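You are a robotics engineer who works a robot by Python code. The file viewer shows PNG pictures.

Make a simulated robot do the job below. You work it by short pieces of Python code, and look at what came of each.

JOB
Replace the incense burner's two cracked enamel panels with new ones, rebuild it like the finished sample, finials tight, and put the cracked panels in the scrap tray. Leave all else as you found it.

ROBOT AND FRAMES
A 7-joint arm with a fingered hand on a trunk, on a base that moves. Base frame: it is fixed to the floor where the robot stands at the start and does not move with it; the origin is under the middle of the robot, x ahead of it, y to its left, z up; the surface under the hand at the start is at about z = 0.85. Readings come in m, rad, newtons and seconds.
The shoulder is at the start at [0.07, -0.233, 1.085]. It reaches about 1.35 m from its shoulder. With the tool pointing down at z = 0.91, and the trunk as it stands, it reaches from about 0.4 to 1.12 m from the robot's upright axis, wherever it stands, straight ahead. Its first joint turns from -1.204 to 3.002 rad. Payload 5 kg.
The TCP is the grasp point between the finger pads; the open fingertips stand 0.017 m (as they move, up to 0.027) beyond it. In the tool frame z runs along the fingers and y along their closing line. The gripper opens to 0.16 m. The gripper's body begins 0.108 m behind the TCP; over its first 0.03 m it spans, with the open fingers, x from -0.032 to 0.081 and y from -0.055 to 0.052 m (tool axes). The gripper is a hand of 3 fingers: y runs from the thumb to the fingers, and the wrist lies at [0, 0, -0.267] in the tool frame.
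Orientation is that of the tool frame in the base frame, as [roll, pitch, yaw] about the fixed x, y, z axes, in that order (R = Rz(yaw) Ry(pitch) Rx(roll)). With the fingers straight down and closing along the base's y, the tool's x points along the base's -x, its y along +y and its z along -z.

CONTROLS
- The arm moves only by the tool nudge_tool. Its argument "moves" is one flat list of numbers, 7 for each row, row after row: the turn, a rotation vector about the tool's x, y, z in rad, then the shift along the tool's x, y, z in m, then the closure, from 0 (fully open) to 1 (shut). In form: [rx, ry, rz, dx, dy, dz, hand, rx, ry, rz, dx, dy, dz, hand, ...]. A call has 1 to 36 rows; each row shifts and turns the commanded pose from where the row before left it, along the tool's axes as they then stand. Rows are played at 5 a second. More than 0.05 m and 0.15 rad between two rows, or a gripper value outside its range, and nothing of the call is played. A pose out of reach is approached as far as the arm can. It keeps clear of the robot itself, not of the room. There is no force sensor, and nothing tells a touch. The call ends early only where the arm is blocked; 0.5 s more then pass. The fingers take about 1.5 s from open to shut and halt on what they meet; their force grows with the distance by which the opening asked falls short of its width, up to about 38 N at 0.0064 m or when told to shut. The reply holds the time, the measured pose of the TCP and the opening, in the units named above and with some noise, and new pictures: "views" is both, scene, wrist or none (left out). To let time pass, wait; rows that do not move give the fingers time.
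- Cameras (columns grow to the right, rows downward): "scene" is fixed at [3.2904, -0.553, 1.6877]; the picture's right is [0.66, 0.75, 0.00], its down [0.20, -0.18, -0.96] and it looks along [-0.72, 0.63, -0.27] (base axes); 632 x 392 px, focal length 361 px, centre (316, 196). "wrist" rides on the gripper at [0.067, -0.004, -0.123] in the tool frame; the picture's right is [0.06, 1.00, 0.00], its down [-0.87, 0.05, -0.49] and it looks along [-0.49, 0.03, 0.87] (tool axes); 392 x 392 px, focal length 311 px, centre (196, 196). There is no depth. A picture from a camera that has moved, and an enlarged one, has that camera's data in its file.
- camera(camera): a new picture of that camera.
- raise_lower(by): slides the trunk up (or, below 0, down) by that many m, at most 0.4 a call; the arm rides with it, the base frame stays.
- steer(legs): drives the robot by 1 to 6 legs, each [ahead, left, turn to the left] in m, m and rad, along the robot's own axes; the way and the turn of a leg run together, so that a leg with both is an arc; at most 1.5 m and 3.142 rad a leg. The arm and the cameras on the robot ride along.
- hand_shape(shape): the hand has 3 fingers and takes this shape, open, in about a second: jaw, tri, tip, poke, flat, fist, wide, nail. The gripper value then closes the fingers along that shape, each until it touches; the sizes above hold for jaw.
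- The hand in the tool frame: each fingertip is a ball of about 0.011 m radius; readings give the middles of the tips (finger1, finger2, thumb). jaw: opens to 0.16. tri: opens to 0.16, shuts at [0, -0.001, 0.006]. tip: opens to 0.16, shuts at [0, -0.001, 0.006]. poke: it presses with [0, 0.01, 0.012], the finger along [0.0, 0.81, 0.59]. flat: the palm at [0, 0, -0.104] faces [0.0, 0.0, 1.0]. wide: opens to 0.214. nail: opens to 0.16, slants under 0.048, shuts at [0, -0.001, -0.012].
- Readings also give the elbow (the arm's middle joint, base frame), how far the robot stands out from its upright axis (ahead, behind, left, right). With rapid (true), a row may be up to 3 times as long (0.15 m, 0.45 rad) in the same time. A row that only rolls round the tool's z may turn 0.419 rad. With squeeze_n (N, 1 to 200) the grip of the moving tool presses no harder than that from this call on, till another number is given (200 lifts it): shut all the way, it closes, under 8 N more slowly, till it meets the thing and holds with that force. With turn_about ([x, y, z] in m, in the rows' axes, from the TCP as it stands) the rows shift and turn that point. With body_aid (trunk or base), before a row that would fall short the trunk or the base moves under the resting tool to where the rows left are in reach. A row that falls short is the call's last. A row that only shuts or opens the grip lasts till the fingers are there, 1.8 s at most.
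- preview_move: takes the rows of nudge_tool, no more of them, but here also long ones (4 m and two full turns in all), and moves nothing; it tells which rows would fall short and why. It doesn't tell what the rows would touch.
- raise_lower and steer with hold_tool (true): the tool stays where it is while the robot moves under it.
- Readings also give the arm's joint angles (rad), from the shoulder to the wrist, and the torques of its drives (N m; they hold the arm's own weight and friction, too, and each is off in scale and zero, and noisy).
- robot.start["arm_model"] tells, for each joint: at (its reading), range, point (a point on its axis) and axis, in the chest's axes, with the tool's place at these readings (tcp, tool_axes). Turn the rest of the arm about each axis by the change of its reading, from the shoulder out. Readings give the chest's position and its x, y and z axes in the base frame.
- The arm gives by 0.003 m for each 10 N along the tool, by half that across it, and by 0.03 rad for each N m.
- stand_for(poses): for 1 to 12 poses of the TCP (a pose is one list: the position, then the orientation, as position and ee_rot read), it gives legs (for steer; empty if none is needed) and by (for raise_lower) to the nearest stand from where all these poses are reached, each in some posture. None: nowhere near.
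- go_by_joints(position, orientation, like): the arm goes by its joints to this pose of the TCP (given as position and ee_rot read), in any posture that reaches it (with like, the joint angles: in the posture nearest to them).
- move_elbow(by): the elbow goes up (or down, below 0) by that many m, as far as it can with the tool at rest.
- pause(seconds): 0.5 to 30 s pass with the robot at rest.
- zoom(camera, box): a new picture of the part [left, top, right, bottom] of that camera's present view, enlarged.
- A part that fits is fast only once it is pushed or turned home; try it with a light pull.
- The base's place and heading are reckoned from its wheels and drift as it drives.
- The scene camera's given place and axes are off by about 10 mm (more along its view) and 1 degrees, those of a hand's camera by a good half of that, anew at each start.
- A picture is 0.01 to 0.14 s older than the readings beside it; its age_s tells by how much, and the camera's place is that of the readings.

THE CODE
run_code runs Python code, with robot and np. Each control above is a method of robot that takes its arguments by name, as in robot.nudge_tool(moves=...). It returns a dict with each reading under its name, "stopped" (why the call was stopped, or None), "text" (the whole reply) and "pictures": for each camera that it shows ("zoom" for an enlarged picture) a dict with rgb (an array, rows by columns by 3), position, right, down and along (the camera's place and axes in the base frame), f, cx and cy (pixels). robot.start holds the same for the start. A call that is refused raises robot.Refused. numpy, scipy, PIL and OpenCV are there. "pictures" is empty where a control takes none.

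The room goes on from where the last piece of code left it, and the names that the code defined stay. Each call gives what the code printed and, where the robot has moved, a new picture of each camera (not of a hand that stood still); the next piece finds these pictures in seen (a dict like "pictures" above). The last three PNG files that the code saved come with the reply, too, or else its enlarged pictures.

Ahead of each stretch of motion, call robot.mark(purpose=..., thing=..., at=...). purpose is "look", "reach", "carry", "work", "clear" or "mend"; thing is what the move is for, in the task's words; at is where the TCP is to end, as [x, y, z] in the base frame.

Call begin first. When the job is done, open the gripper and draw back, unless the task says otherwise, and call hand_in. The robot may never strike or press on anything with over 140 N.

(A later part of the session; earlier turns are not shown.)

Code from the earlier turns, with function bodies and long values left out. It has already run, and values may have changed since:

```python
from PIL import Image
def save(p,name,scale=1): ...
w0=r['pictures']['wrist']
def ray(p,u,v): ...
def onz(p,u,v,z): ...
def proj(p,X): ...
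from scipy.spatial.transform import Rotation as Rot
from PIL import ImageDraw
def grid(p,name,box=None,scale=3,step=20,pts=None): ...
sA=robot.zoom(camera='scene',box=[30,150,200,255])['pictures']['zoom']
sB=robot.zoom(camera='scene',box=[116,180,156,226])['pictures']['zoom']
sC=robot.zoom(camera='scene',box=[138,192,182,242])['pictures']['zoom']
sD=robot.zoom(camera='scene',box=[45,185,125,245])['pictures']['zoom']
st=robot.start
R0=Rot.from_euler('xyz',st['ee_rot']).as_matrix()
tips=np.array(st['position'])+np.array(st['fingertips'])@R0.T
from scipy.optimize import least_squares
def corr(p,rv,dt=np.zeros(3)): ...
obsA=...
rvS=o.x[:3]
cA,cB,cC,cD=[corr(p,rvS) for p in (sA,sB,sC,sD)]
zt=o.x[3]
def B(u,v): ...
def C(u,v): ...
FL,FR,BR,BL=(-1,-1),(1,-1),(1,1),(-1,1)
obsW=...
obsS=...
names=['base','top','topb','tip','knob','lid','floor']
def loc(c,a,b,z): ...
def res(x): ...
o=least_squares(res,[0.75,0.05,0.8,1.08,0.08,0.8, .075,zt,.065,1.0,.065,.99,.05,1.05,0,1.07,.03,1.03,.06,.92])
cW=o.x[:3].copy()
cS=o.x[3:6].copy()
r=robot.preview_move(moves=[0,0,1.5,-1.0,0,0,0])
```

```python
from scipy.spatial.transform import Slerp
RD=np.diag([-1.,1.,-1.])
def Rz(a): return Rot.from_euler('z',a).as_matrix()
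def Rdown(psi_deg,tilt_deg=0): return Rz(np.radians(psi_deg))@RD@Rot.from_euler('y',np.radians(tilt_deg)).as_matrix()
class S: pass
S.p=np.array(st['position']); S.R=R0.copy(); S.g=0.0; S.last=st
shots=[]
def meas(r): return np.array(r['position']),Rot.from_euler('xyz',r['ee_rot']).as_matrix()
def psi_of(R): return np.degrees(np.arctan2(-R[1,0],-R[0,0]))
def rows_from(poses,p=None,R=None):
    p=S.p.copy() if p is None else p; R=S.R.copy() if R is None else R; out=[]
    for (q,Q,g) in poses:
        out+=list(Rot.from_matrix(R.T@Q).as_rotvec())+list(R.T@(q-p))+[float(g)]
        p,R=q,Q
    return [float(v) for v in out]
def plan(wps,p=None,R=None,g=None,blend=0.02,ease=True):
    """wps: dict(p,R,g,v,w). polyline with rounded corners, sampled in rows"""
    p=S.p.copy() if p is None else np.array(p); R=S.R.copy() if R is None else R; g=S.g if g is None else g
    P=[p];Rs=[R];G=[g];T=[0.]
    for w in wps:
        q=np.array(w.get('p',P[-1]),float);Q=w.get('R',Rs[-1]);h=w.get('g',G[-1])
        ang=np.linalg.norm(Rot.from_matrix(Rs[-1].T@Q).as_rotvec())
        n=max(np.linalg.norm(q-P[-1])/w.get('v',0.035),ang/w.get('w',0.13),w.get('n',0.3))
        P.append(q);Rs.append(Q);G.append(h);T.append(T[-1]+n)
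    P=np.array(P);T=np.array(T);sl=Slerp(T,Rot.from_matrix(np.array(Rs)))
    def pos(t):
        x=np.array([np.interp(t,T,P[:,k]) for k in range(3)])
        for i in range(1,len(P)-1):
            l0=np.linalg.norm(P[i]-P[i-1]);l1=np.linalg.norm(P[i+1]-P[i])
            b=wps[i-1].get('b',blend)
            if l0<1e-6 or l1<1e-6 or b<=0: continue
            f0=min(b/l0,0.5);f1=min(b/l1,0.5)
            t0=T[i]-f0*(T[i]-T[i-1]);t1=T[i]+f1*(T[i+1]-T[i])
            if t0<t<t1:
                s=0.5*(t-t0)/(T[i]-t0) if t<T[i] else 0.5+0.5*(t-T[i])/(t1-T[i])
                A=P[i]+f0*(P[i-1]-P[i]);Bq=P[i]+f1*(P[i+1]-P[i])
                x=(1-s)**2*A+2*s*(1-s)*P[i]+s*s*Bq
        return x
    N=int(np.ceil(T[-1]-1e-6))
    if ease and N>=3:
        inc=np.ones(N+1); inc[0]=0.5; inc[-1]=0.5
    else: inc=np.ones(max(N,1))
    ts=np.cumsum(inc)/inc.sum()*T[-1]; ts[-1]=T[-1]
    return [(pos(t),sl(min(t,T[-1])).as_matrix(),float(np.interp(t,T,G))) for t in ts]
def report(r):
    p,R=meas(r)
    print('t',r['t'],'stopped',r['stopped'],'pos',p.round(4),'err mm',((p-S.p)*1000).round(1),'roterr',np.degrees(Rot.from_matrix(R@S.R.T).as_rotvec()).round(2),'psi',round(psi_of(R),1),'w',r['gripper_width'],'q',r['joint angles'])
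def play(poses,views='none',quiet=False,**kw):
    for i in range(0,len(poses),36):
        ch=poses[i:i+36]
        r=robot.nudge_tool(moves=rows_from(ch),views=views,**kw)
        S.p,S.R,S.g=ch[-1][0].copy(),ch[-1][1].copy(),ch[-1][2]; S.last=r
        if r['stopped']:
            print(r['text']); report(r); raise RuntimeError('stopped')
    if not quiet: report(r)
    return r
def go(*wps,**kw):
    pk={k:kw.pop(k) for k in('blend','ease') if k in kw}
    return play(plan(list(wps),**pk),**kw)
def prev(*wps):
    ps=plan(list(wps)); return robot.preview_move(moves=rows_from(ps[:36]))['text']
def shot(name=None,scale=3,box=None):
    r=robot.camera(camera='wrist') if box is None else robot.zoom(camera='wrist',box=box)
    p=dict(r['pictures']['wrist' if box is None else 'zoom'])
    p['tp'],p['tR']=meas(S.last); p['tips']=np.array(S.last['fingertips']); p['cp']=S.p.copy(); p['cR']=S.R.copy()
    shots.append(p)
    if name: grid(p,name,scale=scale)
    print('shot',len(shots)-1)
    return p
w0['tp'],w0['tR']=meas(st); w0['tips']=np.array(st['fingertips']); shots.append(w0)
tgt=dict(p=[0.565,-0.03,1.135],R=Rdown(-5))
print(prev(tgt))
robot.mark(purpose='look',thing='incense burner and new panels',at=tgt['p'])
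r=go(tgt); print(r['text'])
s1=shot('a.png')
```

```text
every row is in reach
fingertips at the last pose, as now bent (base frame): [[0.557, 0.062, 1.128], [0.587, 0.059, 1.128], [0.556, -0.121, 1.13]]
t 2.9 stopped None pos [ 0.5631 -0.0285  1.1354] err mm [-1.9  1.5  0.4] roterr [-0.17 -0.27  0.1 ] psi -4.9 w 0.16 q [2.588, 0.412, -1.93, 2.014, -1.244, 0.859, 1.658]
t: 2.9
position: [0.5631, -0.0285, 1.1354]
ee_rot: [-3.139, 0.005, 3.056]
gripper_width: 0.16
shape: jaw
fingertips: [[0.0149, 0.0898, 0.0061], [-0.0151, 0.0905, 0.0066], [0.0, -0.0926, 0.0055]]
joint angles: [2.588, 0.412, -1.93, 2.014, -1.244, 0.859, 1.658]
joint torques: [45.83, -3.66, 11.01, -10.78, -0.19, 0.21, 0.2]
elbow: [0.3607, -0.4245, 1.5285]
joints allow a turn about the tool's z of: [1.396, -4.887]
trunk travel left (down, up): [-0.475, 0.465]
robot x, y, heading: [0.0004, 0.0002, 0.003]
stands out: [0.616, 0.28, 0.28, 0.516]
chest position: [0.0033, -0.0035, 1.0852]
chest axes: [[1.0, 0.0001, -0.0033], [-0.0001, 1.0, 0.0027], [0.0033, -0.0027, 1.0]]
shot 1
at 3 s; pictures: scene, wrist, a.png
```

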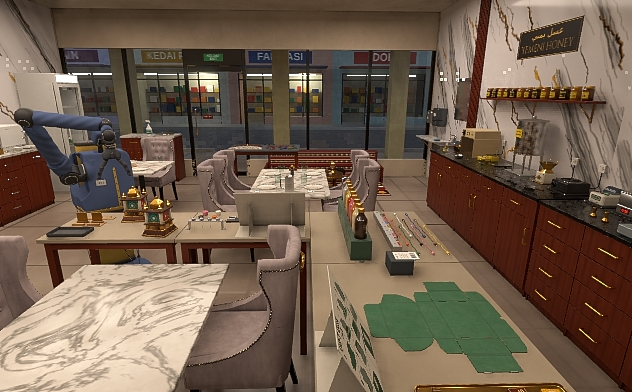

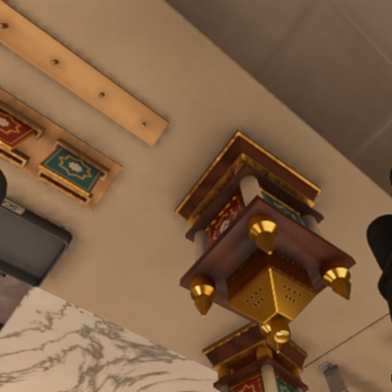

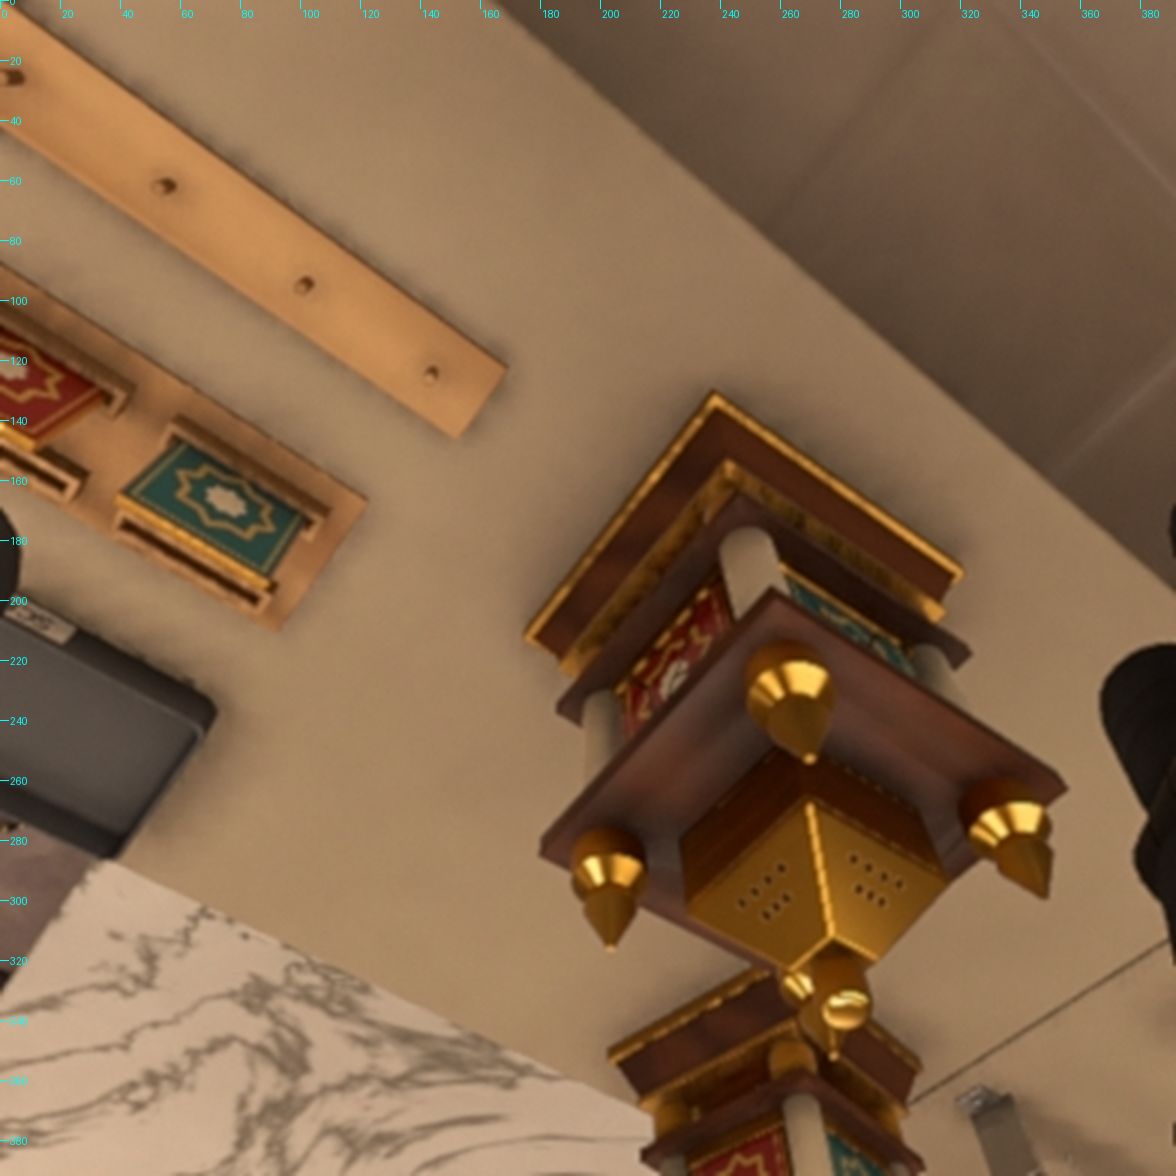

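```python
z1=shot('a.png',box=[195,170,325,300],scale=3)
z2=shot('b.png',box=[0,90,130,220],scale=3)
z3=shot('c.png',box=[195,235,355,395-3],scale=3)
```

```text
shot 2
shot 3
shot 4
at 3 s; pictures: a.png, b.png, c.png
```

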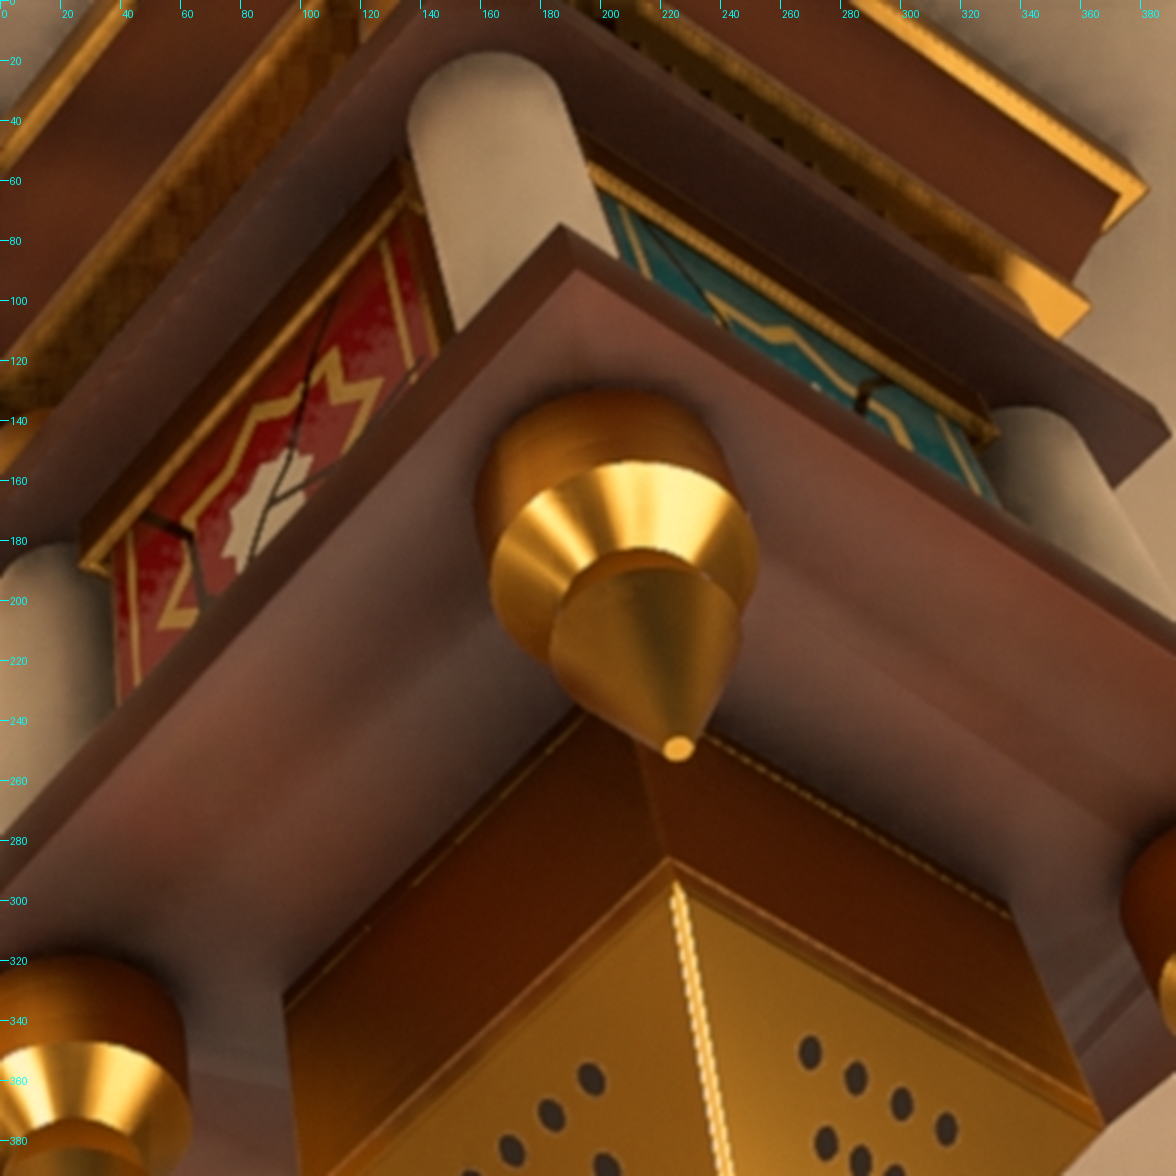

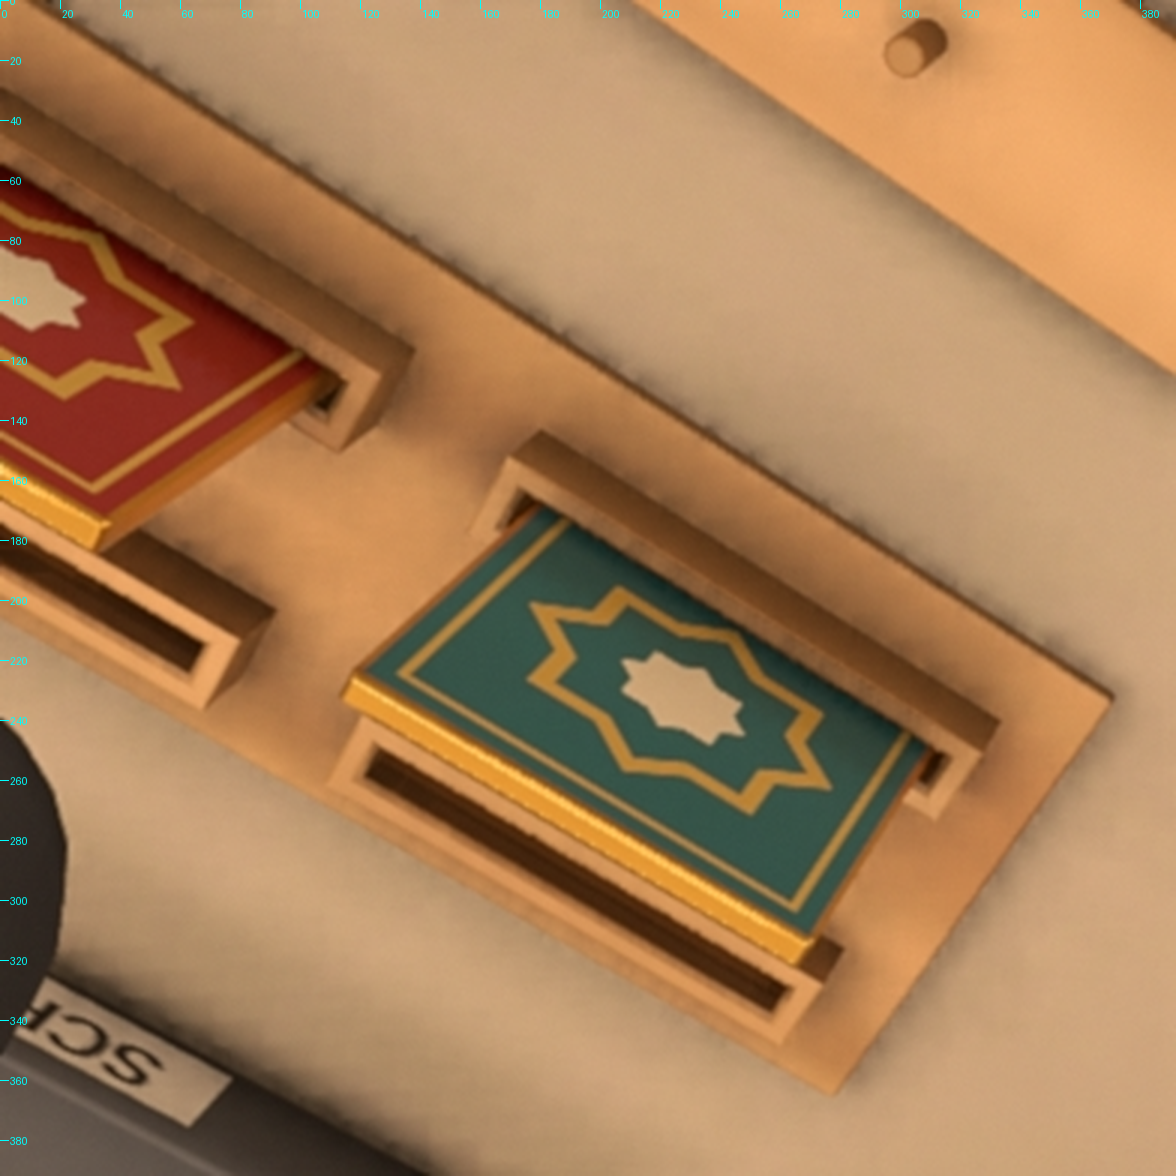

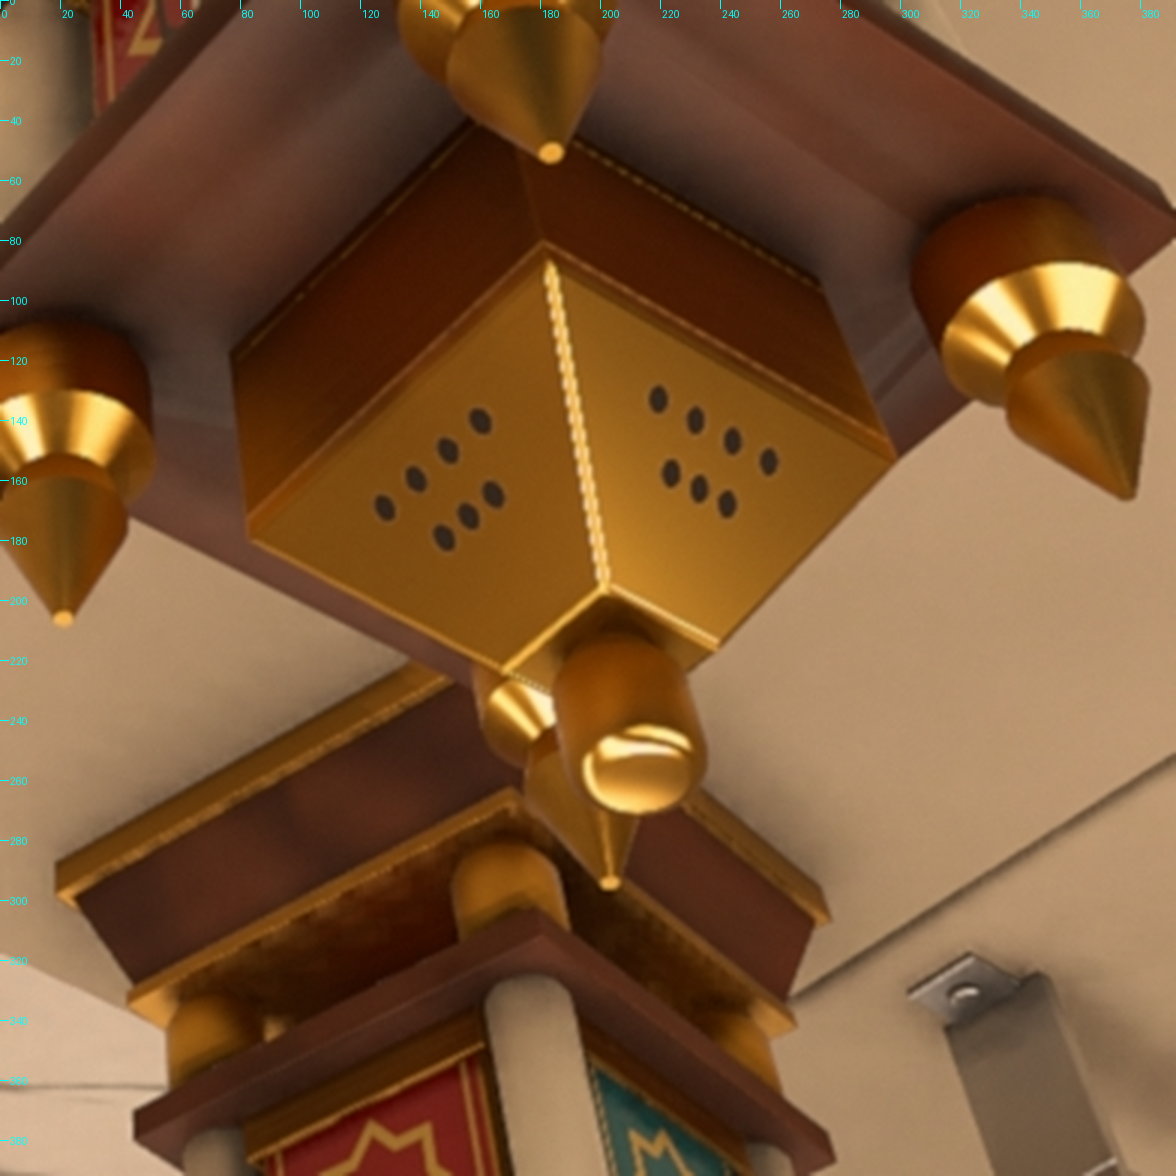

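```python
for i in range(4):
    r=robot.camera(camera='wrist'); p=r['pictures']['wrist']; print(p['position'],p['right'],p['down'],p['along'],p['f'])
print(r.keys()); print(r['text'])
for p in shots: print(p['position'],p['along'],p['f'],p['cx'],p['cy'])
z4=shot('a.png',box=[0,10,180,190],scale=3)
z5=shot('b.png',box=[160,120,360,320],scale=3)
```

```text
[ 0.4966 -0.0273  1.258 ] [ 0.0227  0.9997 -0.0034] [ 0.8692 -0.018   0.4941] [ 0.4939 -0.0142 -0.8694] 310.8
[ 0.4966 -0.0273  1.258 ] [ 0.0227  0.9997 -0.0034] [ 0.8692 -0.018   0.4941] [ 0.4939 -0.0142 -0.8694] 310.8
[ 0.4966 -0.0273  1.258 ] [ 0.0227  0.9997 -0.0034] [ 0.8692 -0.018   0.4941] [ 0.4939 -0.0142 -0.8694] 310.8
[ 0.4966 -0.0273  1.258 ] [ 0.0227  0.9997 -0.0034] [ 0.8692 -0.018   0.4941] [ 0.4939 -0.0142 -0.8694] 310.8
dict_keys(['stopped', 'text', 'taken', 'pictures'])
taken
[ 0.6378 -0.2416  1.2504] [ 0.4887  0.0312 -0.8719] 310.8 196.0 196.0
[ 0.4966 -0.0273  1.258 ] [ 0.4939 -0.0142 -0.8694] 310.8 196.0 196.0
[ 0.4966 -0.0273  1.258 ] [ 0.4939 -0.0142 -0.8694] 937.2 3.0 78.4
[ 0.4966 -0.0273  1.258 ] [ 0.4939 -0.0142 -0.8694] 937.2 591.0 319.6
[ 0.4966 -0.0273  1.258 ] [ 0.4939 -0.0142 -0.8694] 761.5 2.4 -88.2
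shot 5
shot 6
at 3 s; pictures: a.png, b.png
```

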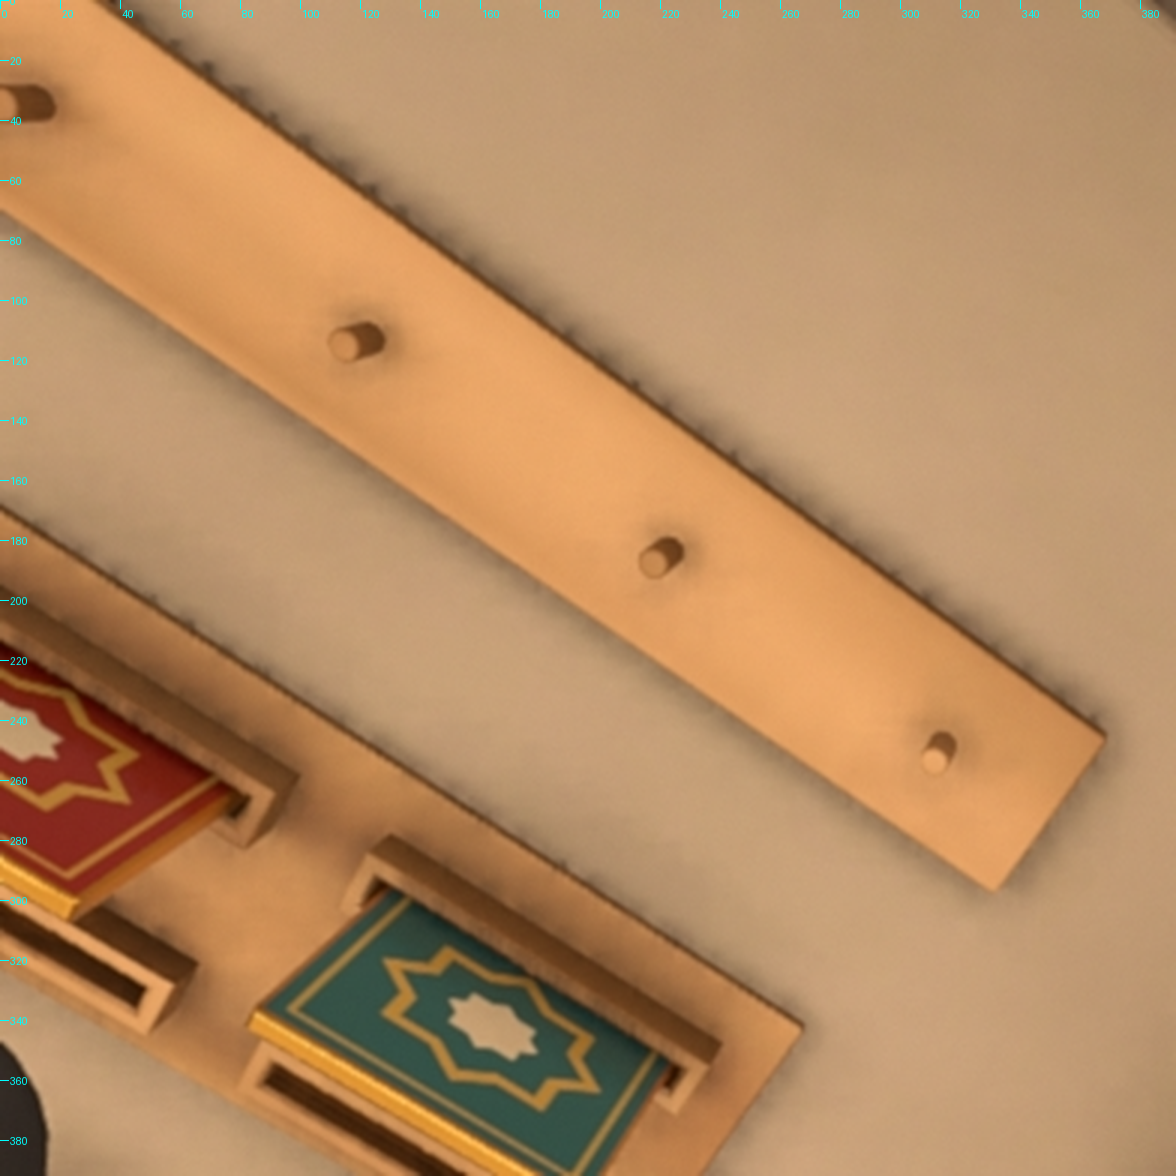

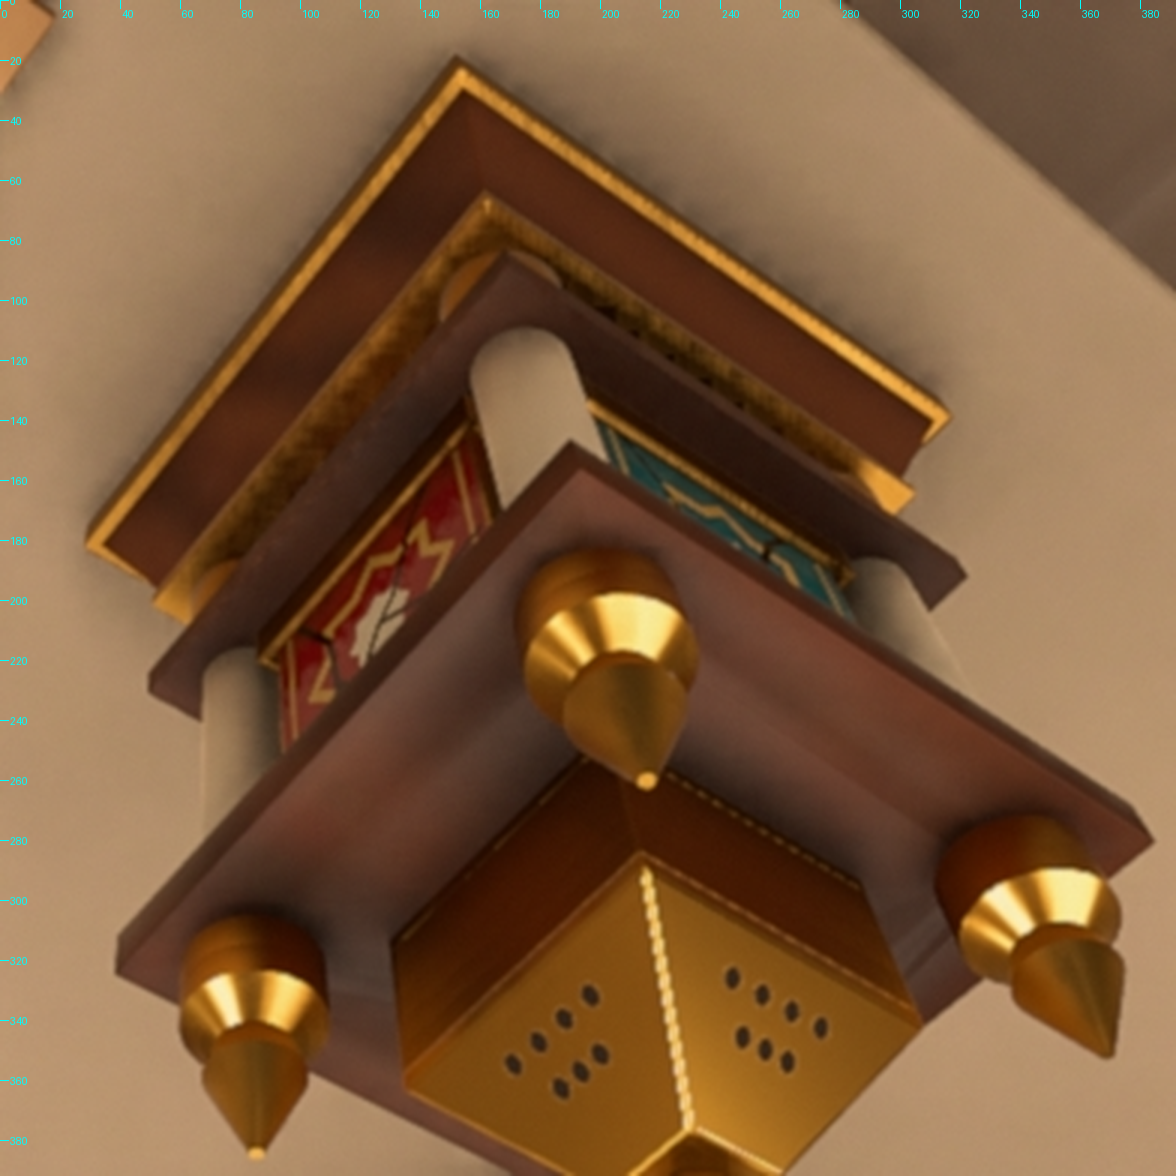

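```python
for p in (w0,s1):
    M=np.array([p['right'],p['down'],p['along']]).T
    print((p['tR'].T@(p['position']-p['tp'])).round(4),(p['tR'].T@M).T.round(4).tolist())
par=dict(wr=np.zeros(3),wt=np.zeros(3),sr=rvS.copy(),st=np.zeros(3),zt=np.array([0.853]),W=cW.copy(),Sm=cS.copy())
for n,v in dict(base=(.075,.856),baset=(.075,.864),top=(.064,1.012),topb=(.064,1.003),tip=(.046,1.055),knob=(0,1.086),lid=(.029,1.045),lidb=(.029,1.012),floor=(.062,.93),pyr=(.01,1.068)).items(): par[n]=np.array(v,float)
OBS=[]   # (cam, kind, point spec, uv, sigma)
def camfix(p,kind,P):
    q=dict(p); M=np.array([p['right'],p['down'],p['along']]).T
    if kind=='s':
        M2=Rot.from_rotvec(P['sr']).as_matrix()@M; pos=p['position']+P['st']
    else:
        M2=M@Rot.from_rotvec(P['wr']).as_matrix(); pos=p['position']+M@P['wt']
        k='j%s'%(tuple(p['position']),)
        if k in P: M2=Rot.from_rotvec(P[k][:3]).as_matrix()@M2; pos=pos+P[k][3:]
    q['right'],q['down'],q['along']=M2.T; q['position']=pos; return q
def point(spec,P):
    if callable(spec): return spec(P)
    if isinstance(spec,str): return P[spec]
    c,n,s=spec; h,z=P[n]; return loc(P[c],s[0]*h,s[1]*h,z)
def add(p,kind,spec,uv,sig=1.0,sc=1,init=None):
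    uv=np.array(uv,float)/sc
    if kind=='w': par.setdefault('j%s'%(tuple(p['position']),),np.zeros(6))
    if isinstance(spec,str) and spec not in par: par[spec]=onz(camfix(p,kind,par),*uv,init or 0.86)
    OBS.append((p,kind,spec,uv,sig))
for n,s,uv in obsW: add(sB,'s',('W',n,s),uv,1.0)
for n,s,uv in obsS: add(sC,'s',('Sm',n,s),uv,1.0)
for n,s,uv in [('base',BL,(457,55)),('baset',BL,(461,69)),('baset',FL,(85,546)),('baset',BR,(951,418)),('top',BL,(581,470)),('topb',BL,(571,439)),('top',FL,(116,973)),('topb',FL,(118,937)),('top',BR,(1155,841)),('topb',BR,(1132,803)),('floor',FL,(149,692)),('floor',BR,(968,576)),('tip',BL,(646,780)),('tip',FL,(257,1154))]: add(z5,'w',('W',n,s),uv,0.7,3)
for n,s,uv in [('tip',BL,(551,152)),('tip',FL,(63,619)),('tip',BR,(1129,494)),('tip',FR,(610,883)),('knob',(0,0),(641,772)),('lid',BL,(549,258)),('lid',FL,(252,541)),('lid',BR,(894,461)),('lidb',FL,(231,356)),('lidb',BR,(820,286)),('pyr',BL,(605,588)),('pyr',FL,(503,670)),('pyr',BR,(717,646))]: add(z3,'w',('W',n,s),uv,0.8,3)
add(sB,'s',('W','lidb',FL),B(392,491))
for n,s,uv in [('base',FL,(55,864)),('baset',FL,(56,895)),('baset',BR,(829,921)),('floor',FL,(135,1138)),('floor',BR,(833,1161))]: add(z3,'w',('Sm',n,s),uv,1.5,3)
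add(w0,'w',('W','baset',FL),(996,381),1,3); add(w0,'w',('Sm','baset',FL),(902,937),1,3)
# free points
add(z4,'w','pegbBR',(1106,738),.7,3); add(z4,'w','pegbFR',(994,893),.7,3); add(w0,'w','pegbFR',(1004,100),.7,3)
add(sB,'s','pegbBR',(373/2.5,784/2.5),1); add(sB,'s','pegbFR',(311/2.5,826/2.5),1)
add(z4,'w','peg1',(935,760),.5,3); add(sB,'s','peg1',(258/2.5,768/2.5),1)
add(z2,'w','rackBR',(1114,699),.7,3); add(w0,'w','rackBR',(863,184),.7,3); add(sD,'s','rackBR',(924/2,479/2),1)
add(z2,'w','rackFR',(835,1096),1,3); add(w0,'w','rackFR',(697,354),.7,3); add(sD,'s','rackFR',(829/2,543/2),1)
add(z2,'w','tealL',(348,687),1,3,.93); add(w0,'w','tealL',(697,60),.7,3); add(sD,'s','tealL',(715/2,360/2),1)
add(z2,'w','tealR',(806,952),1,3,.93); add(w0,'w','tealR',(838,214),.7,3); add(sD,'s','tealR',(849/2,359/2),1)
add(z2,'w','redR',(104,538),1,3,.93); add(sD,'s','redR',(654/2,360/2),1)
add(sA,'s',lambda P:tips[2],(261/2,285/2),3)
def priors(P):
    r=list(P['wr']/0.008)+list(P['wt']/0.004)+list(P['sr']/0.017)+list(P['st']/0.012)
    for k in P:
        if k[0]=='j': r+=list(P[k][:3]/0.001)+list(P[k][3:]/0.0004)
    r+=[P['knob'][0]*1e4,(P['top'][0]-P['topb'][0])*1e4,(P['base'][0]-P['baset'][0])*1e4,(P['base'][1]-P['zt'][0])*1e4]
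    return r
EXTRA=[]
def solve(verbose=True):
    keys=list(par); sizes=[len(par[k]) for k in keys]; idx=np.cumsum([0]+sizes)
    def un(x): return {k:x[idx[i]:idx[i+1]] for i,k in enumerate(keys)}
    def f(x):
        P=un(x); r=[]; cache={}
        for p,kind,spec,uv,sig in OBS:
            if id(p) not in cache: cache[id(p)]=camfix(p,kind,P)
            r+=list((proj(cache[id(p)],point(spec,P))[0]-uv)/sig)
        r+=priors(P)
        for e in EXTRA: r+=list(e(P))
        return np.array(r)
    o=least_squares(f,np.concatenate([par[k] for k in keys]),x_scale=0.001,loss='soft_l1',f_scale=2)
    P=un(o.x); cov=np.linalg.pinv(o.jac.T@o.jac); sd=un(np.sqrt(np.diag(cov)))
    for k in keys: par[k]=P[k].copy()
    if verbose:
        for k in keys:
            if k[0]!='j': print(k,par[k].round(4),'+-',(sd[k]*1000).round(1))
        rr=o.fun[:2*len(OBS)].reshape(-1,2); print('rms',np.sqrt((rr**2).mean()),'yaw',np.degrees(par['W'][2]))
        for ob,e in zip(OBS,rr):
            if np.abs(e).max()>2.5: print('  big',ob[1],ob[2],e.round(1))
    return o
o=solve()
```

```text
[ 0.0669 -0.0046 -0.123 ] [[0.0622, 0.9981, 0.0022], [-0.8693, 0.0553, -0.4913], [-0.4905, 0.0287, 0.871]]
[ 0.0657 -0.0048 -0.1229] [[0.0629, 0.998, 0.0005], [-0.87, 0.0551, -0.4899], [-0.489, 0.0303, 0.8718]]
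wr [ 0.002  -0.0059  0.0034] +- [1.9 1.9 2.5]
wt [ 0.0011 -0.0015  0.006 ] +- [3.  4.  4.3]
sr [-0.0014 -0.0058  0.0118] +- [1.4 1.3 2.9]
st [-0.0026  0.0037  0.0026] +- [7.7 7.7 5.2]
zt [0.8578] +- [4.2]
W [0.7276 0.0372 0.9353] +- [4.  2.9 3. ]
Sm [1.0847 0.0731 0.7159] +- [4.1 2.9 4.6]
base [0.0749 0.8578] +- [0.3 4.2]
baset [0.0748 0.867 ] +- [0.3 4.2]
top [0.0638 1.013 ] +- [0.2 4.1]
topb [0.0639 1.0039] +- [0.2 4.1]
tip [0.0462 1.0557] +- [0.2 4.1]
knob [-0.      1.0856] +- [0.1 4.1]
lid [0.0288 1.0464] +- [0.2 4.1]
lidb [0.0288 1.0147] +- [0.2 4.1]
floor [0.0618 0.9308] +- [0.2 4.1]
pyr [0.0088 1.0704] +- [0.1 4.1]
pegbBR [ 0.6107 -0.066   0.8628] +- [4.2 3.  4.3]
pegbFR [ 0.6417 -0.0908  0.8629] +- [4.2 3.  4.2]
peg1 [ 0.6104 -0.0974  0.8753] +- [4.2 3.  4.2]
rackBR [ 0.6719 -0.1345  0.8598] +- [4.2 3.  4.2]
rackFR [ 0.7414 -0.1905  0.8603] +- [4.2 2.9 4.2]
tealL [ 0.636  -0.2099  0.9316] +- [4.2 3.  4.1]
tealR [ 0.6754 -0.1603  0.9312] +- [4.2 3.  4.2]
redR [ 0.6156 -0.234   0.9318] +- [4.3 3.  4.2]
rms 0.49177986926341843 yaw 53.58908225613988
at 3 s; pictures: none, as the robot has not moved
```

```python
YW=np.degrees(par['W'][2])
def Wp(a,b,z): return loc(par['W'],a,b,z)
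def G(w): return float(np.clip(1-w/0.16,0,1))
robot.mark(purpose='reach',thing="burner's dome, by its knob",at=list(Wp(0,0,1.085)))
r=go(dict(p=Wp(0,0,1.135)+[-0.03,-0.012,0],R=Rdown(YW-90),g=G(0.06)),dict(p=Wp(0,0,1.122),v=0.02))
print(r['fingertips'])
s7=shot('a.png')
sE=robot.zoom(camera='scene',box=[100,160,165,225])['pictures']['zoom']; grid(sE,'b.png',scale=2.5)
print(proj(camfix(s7,'w',par),[point(('W','tip',s),par) for s in(FL,FR,BR,BL)]+[point(('W','knob',(0,0)),par)])*3)
```

```text
t 4.9 stopped None pos [0.728  0.0364 1.1222] err mm [ 0.4 -0.8  0.2] roterr [-0.21  0.16 -0.06] psi -36.5 w 0.0646 q [2.477, 0.176, -2.094, 1.6, -1.239, 0.873, 1.965]
[[0.0152, 0.0411, 0.0062], [-0.0152, 0.0408, 0.0062], [0.0, -0.0456, 0.0051]]
shot 7
[[376.08748608 610.98441363]
 [777.13833923 631.7976129 ]
 [856.09501571 203.23437995]
 [347.63147588 171.84141947]
 [587.76589791 488.21065823]]
at 5 s; pictures: scene, wrist, a.png, b.png
```

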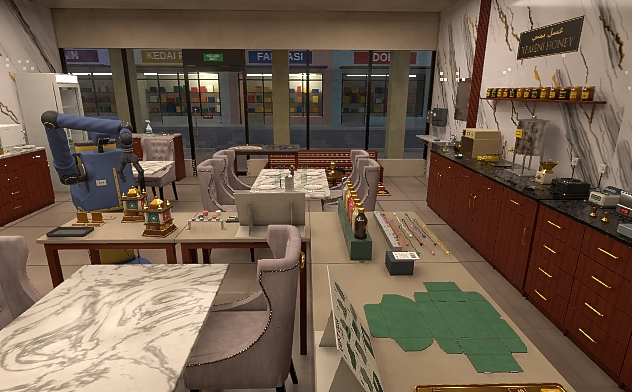

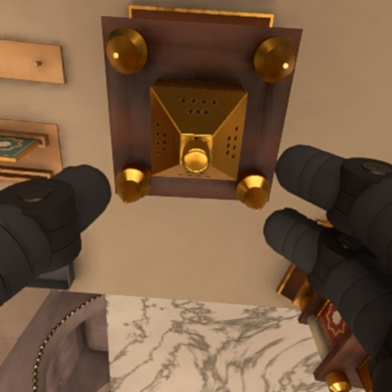

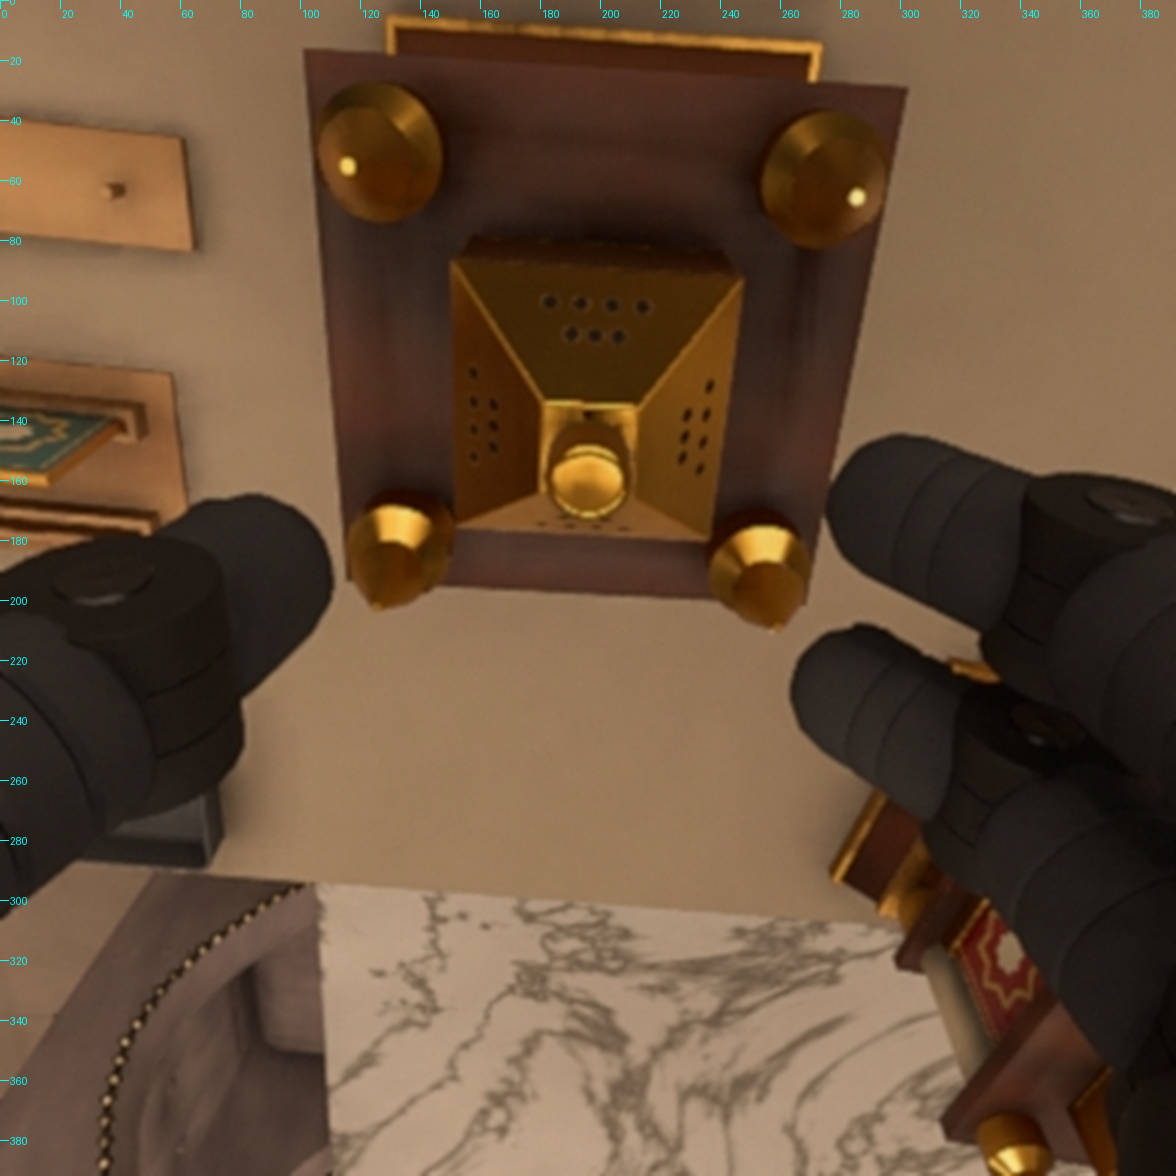

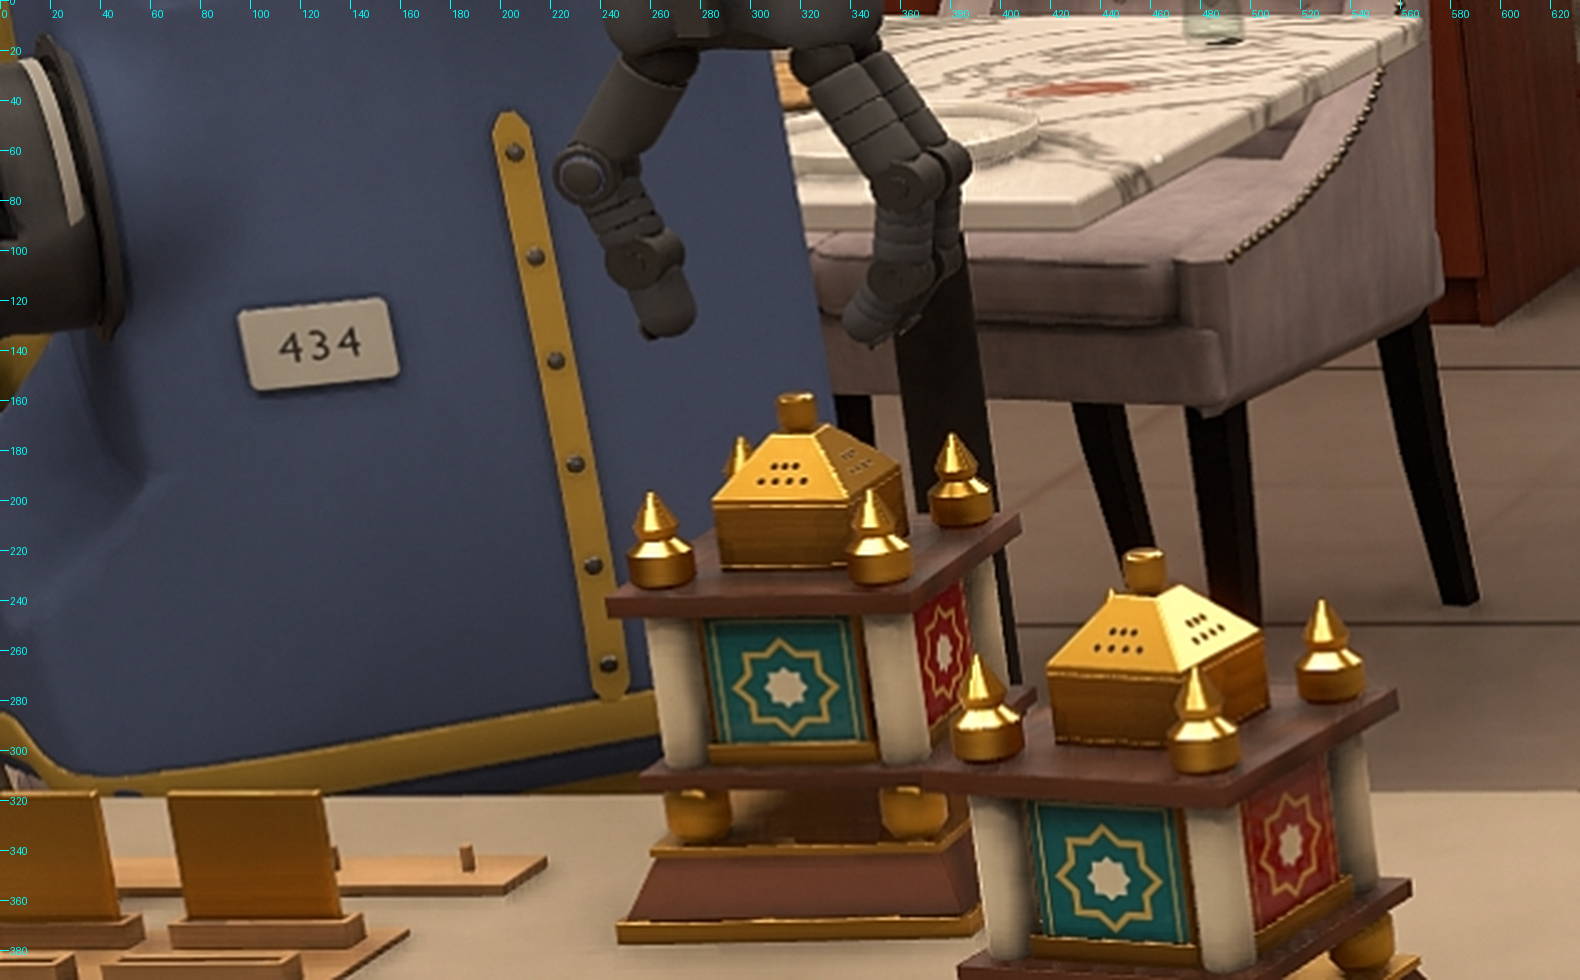

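```python
def tool_from_cam(p):
    M=np.array([p['right'],p['down'],p['along']]).T
    R=M@MNOM.T; U,_,Vt=np.linalg.svd(R); R=U@Vt
    return p['position']-R@TNOM,R
ms=[];ts=[]
for p in (w0,s1,s7):
    M=np.array([p['right'],p['down'],p['along']]).T
    ms.append(p['tR'].T@M); ts.append(p['tR'].T@(p['position']-p['tp']))
print(np.round(ts,4))
U,_,Vt=np.linalg.svd(np.mean(ms,0)); MNOM=U@Vt; TNOM=np.mean(ts,0)
for n,s,uv in [('tip',BL,(348,166)),('tip',BR,(857,197)),('tip',FL,(378,606)),('tip',FR,(777,628)),('knob',(0,0),(587,482)),('top',BL,(304,48)),('top',BR,(908,88)),('top',FL,(347,581)),('top',FR,(806,604)),('lid',BL,(451,263)),('lid',BR,(744,280)),('baset',BL,(386,15)),('baset',BR,(823,43))]: add(s7,'w',('W',n,s),uv,0.5,3)
add(s7,'w','pegbBR',(185,139),.7,3); add(s7,'w','pegbFR',(195,250),.7,3); add(s7,'w','rackBR',(173,375),.7,3); add(s7,'w','peg1',(108,191),.7,3); add(s7,'w','tealR',(46,482),.7,3)
o=solve()
r=robot.pause(seconds=0.5); S.last=r; print(r['fingertips'],r['gripper_width'])
s8=shot()
tp,tR=tool_from_cam(s8)
T=tp+np.array(r['fingertips'])@tR.T
c=camfix(s8,'w',par); uv=proj(c,T); print(uv*3, [0.011/((t-c['position'])@c['along'])*c['f']*3 for t in T]); print(proj(sE:=sE,T)*2.5, proj(camfix(sE,'s',par),T)*2.5)
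def circles(p,name,X,rad,scale=3,kind='w',box=None):
    c=camfix(p,kind,par); im=Image.fromarray(p['rgb']); im=im.resize((im.width*scale,im.height*scale),Image.LANCZOS); im=im.point(lambda v:int(255*(v/255)**0.6)); d=ImageDraw.Draw(im)
    for x in X:
        v=x-c['position']; n=v/np.linalg.norm(v); e1=np.cross(n,[0.3,0.5,0.1]); e1/=np.linalg.norm(e1); e2=np.cross(n,e1)
        pts=proj(c,[x+rad*(e1*np.cos(t)+e2*np.sin(t)) for t in np.linspace(0,2*np.pi,40)])*scale
        d.line([tuple(q) for q in pts],fill=(0,255,0))
    im.save(name)
circles(s8,'a.png',T,0.011); circles(sE,'b.png',T,0.011,kind='s')
```

```text
[[ 0.0669 -0.0046 -0.123 ]
 [ 0.0657 -0.0048 -0.1229]
 [ 0.0684 -0.0039 -0.1223]]
wr [ 0.0028 -0.0066  0.0032] +- [1.4 1.7 2.4]
wt [ 0.0026 -0.0007  0.0066] +- [1.5 2.3 3.7]
sr [-0.0012 -0.0065  0.0112] +- [1.3 1.2 2.8]
st [-0.003   0.0034  0.004 ] +- [7.  7.1 5.2]
zt [0.8576] +- [4.2]
W [0.7282 0.0385 0.9353] +- [1.3 1.4 2.8]
Sm [1.0847 0.0743 0.7157] +- [1.8 1.4 4.6]
base [0.0748 0.8576] +- [0.3 4.2]
baset [0.0748 0.8668] +- [0.3 4.2]
top [0.0638 1.0129] +- [0.2 4.1]
topb [0.0638 1.0038] +- [0.2 4.1]
tip [0.0461 1.0555] +- [0.2 4.1]
knob [0.     1.0854] +- [0.1 4.1]
lid [0.0288 1.0463] +- [0.1 4.1]
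lidb [0.0288 1.0145] +- [0.2 4.1]
floor [0.0617 0.9306] +- [0.2 4.2]
pyr [0.0088 1.0702] +- [0.1 4.1]
pegbBR [ 0.6117 -0.0647  0.8621] +- [1.4 1.4 4.3]
pegbFR [ 0.6424 -0.0894  0.8625] +- [1.4 1.4 4.2]
peg1 [ 0.6113 -0.0961  0.8747] +- [1.4 1.4 4.2]
rackBR [ 0.6727 -0.1333  0.8595] +- [1.3 1.3 4.2]
rackFR [ 0.7421 -0.1892  0.8601] +- [1.3 1.2 4.2]
tealL [ 0.6367 -0.2086  0.9314] +- [1.4 1.3 4.2]
tealR [ 0.676  -0.1591  0.9313] +- [1.3 1.3 4.2]
redR [ 0.6164 -0.2326  0.9315] +- [1.4 1.4 4.2]
rms 0.5243912533187228 yaw 53.58913521193572
[[0.0149, 0.0361, 0.006], [-0.0145, 0.0376, 0.0066], [-0.0004, -0.0375, 0.0038]] 0.0541
shot 8
[[838.94144049 483.54222718]
 [812.41367173 655.1546834 ]
 [321.7474866  559.10360739]] [np.float64(77.657627688971), np.float64(69.77247658393213), np.float64(75.46822216268745)]
[[819.31882685 356.81012044]
 [796.10099443 373.91073739]
 [630.31606422 363.07272699]] [[881.90758064 321.12827516]
 [858.76548963 338.1701173 ]
 [694.45751984 326.36091247]]
at 5 s; pictures: scene, wrist, a.png, b.png
```

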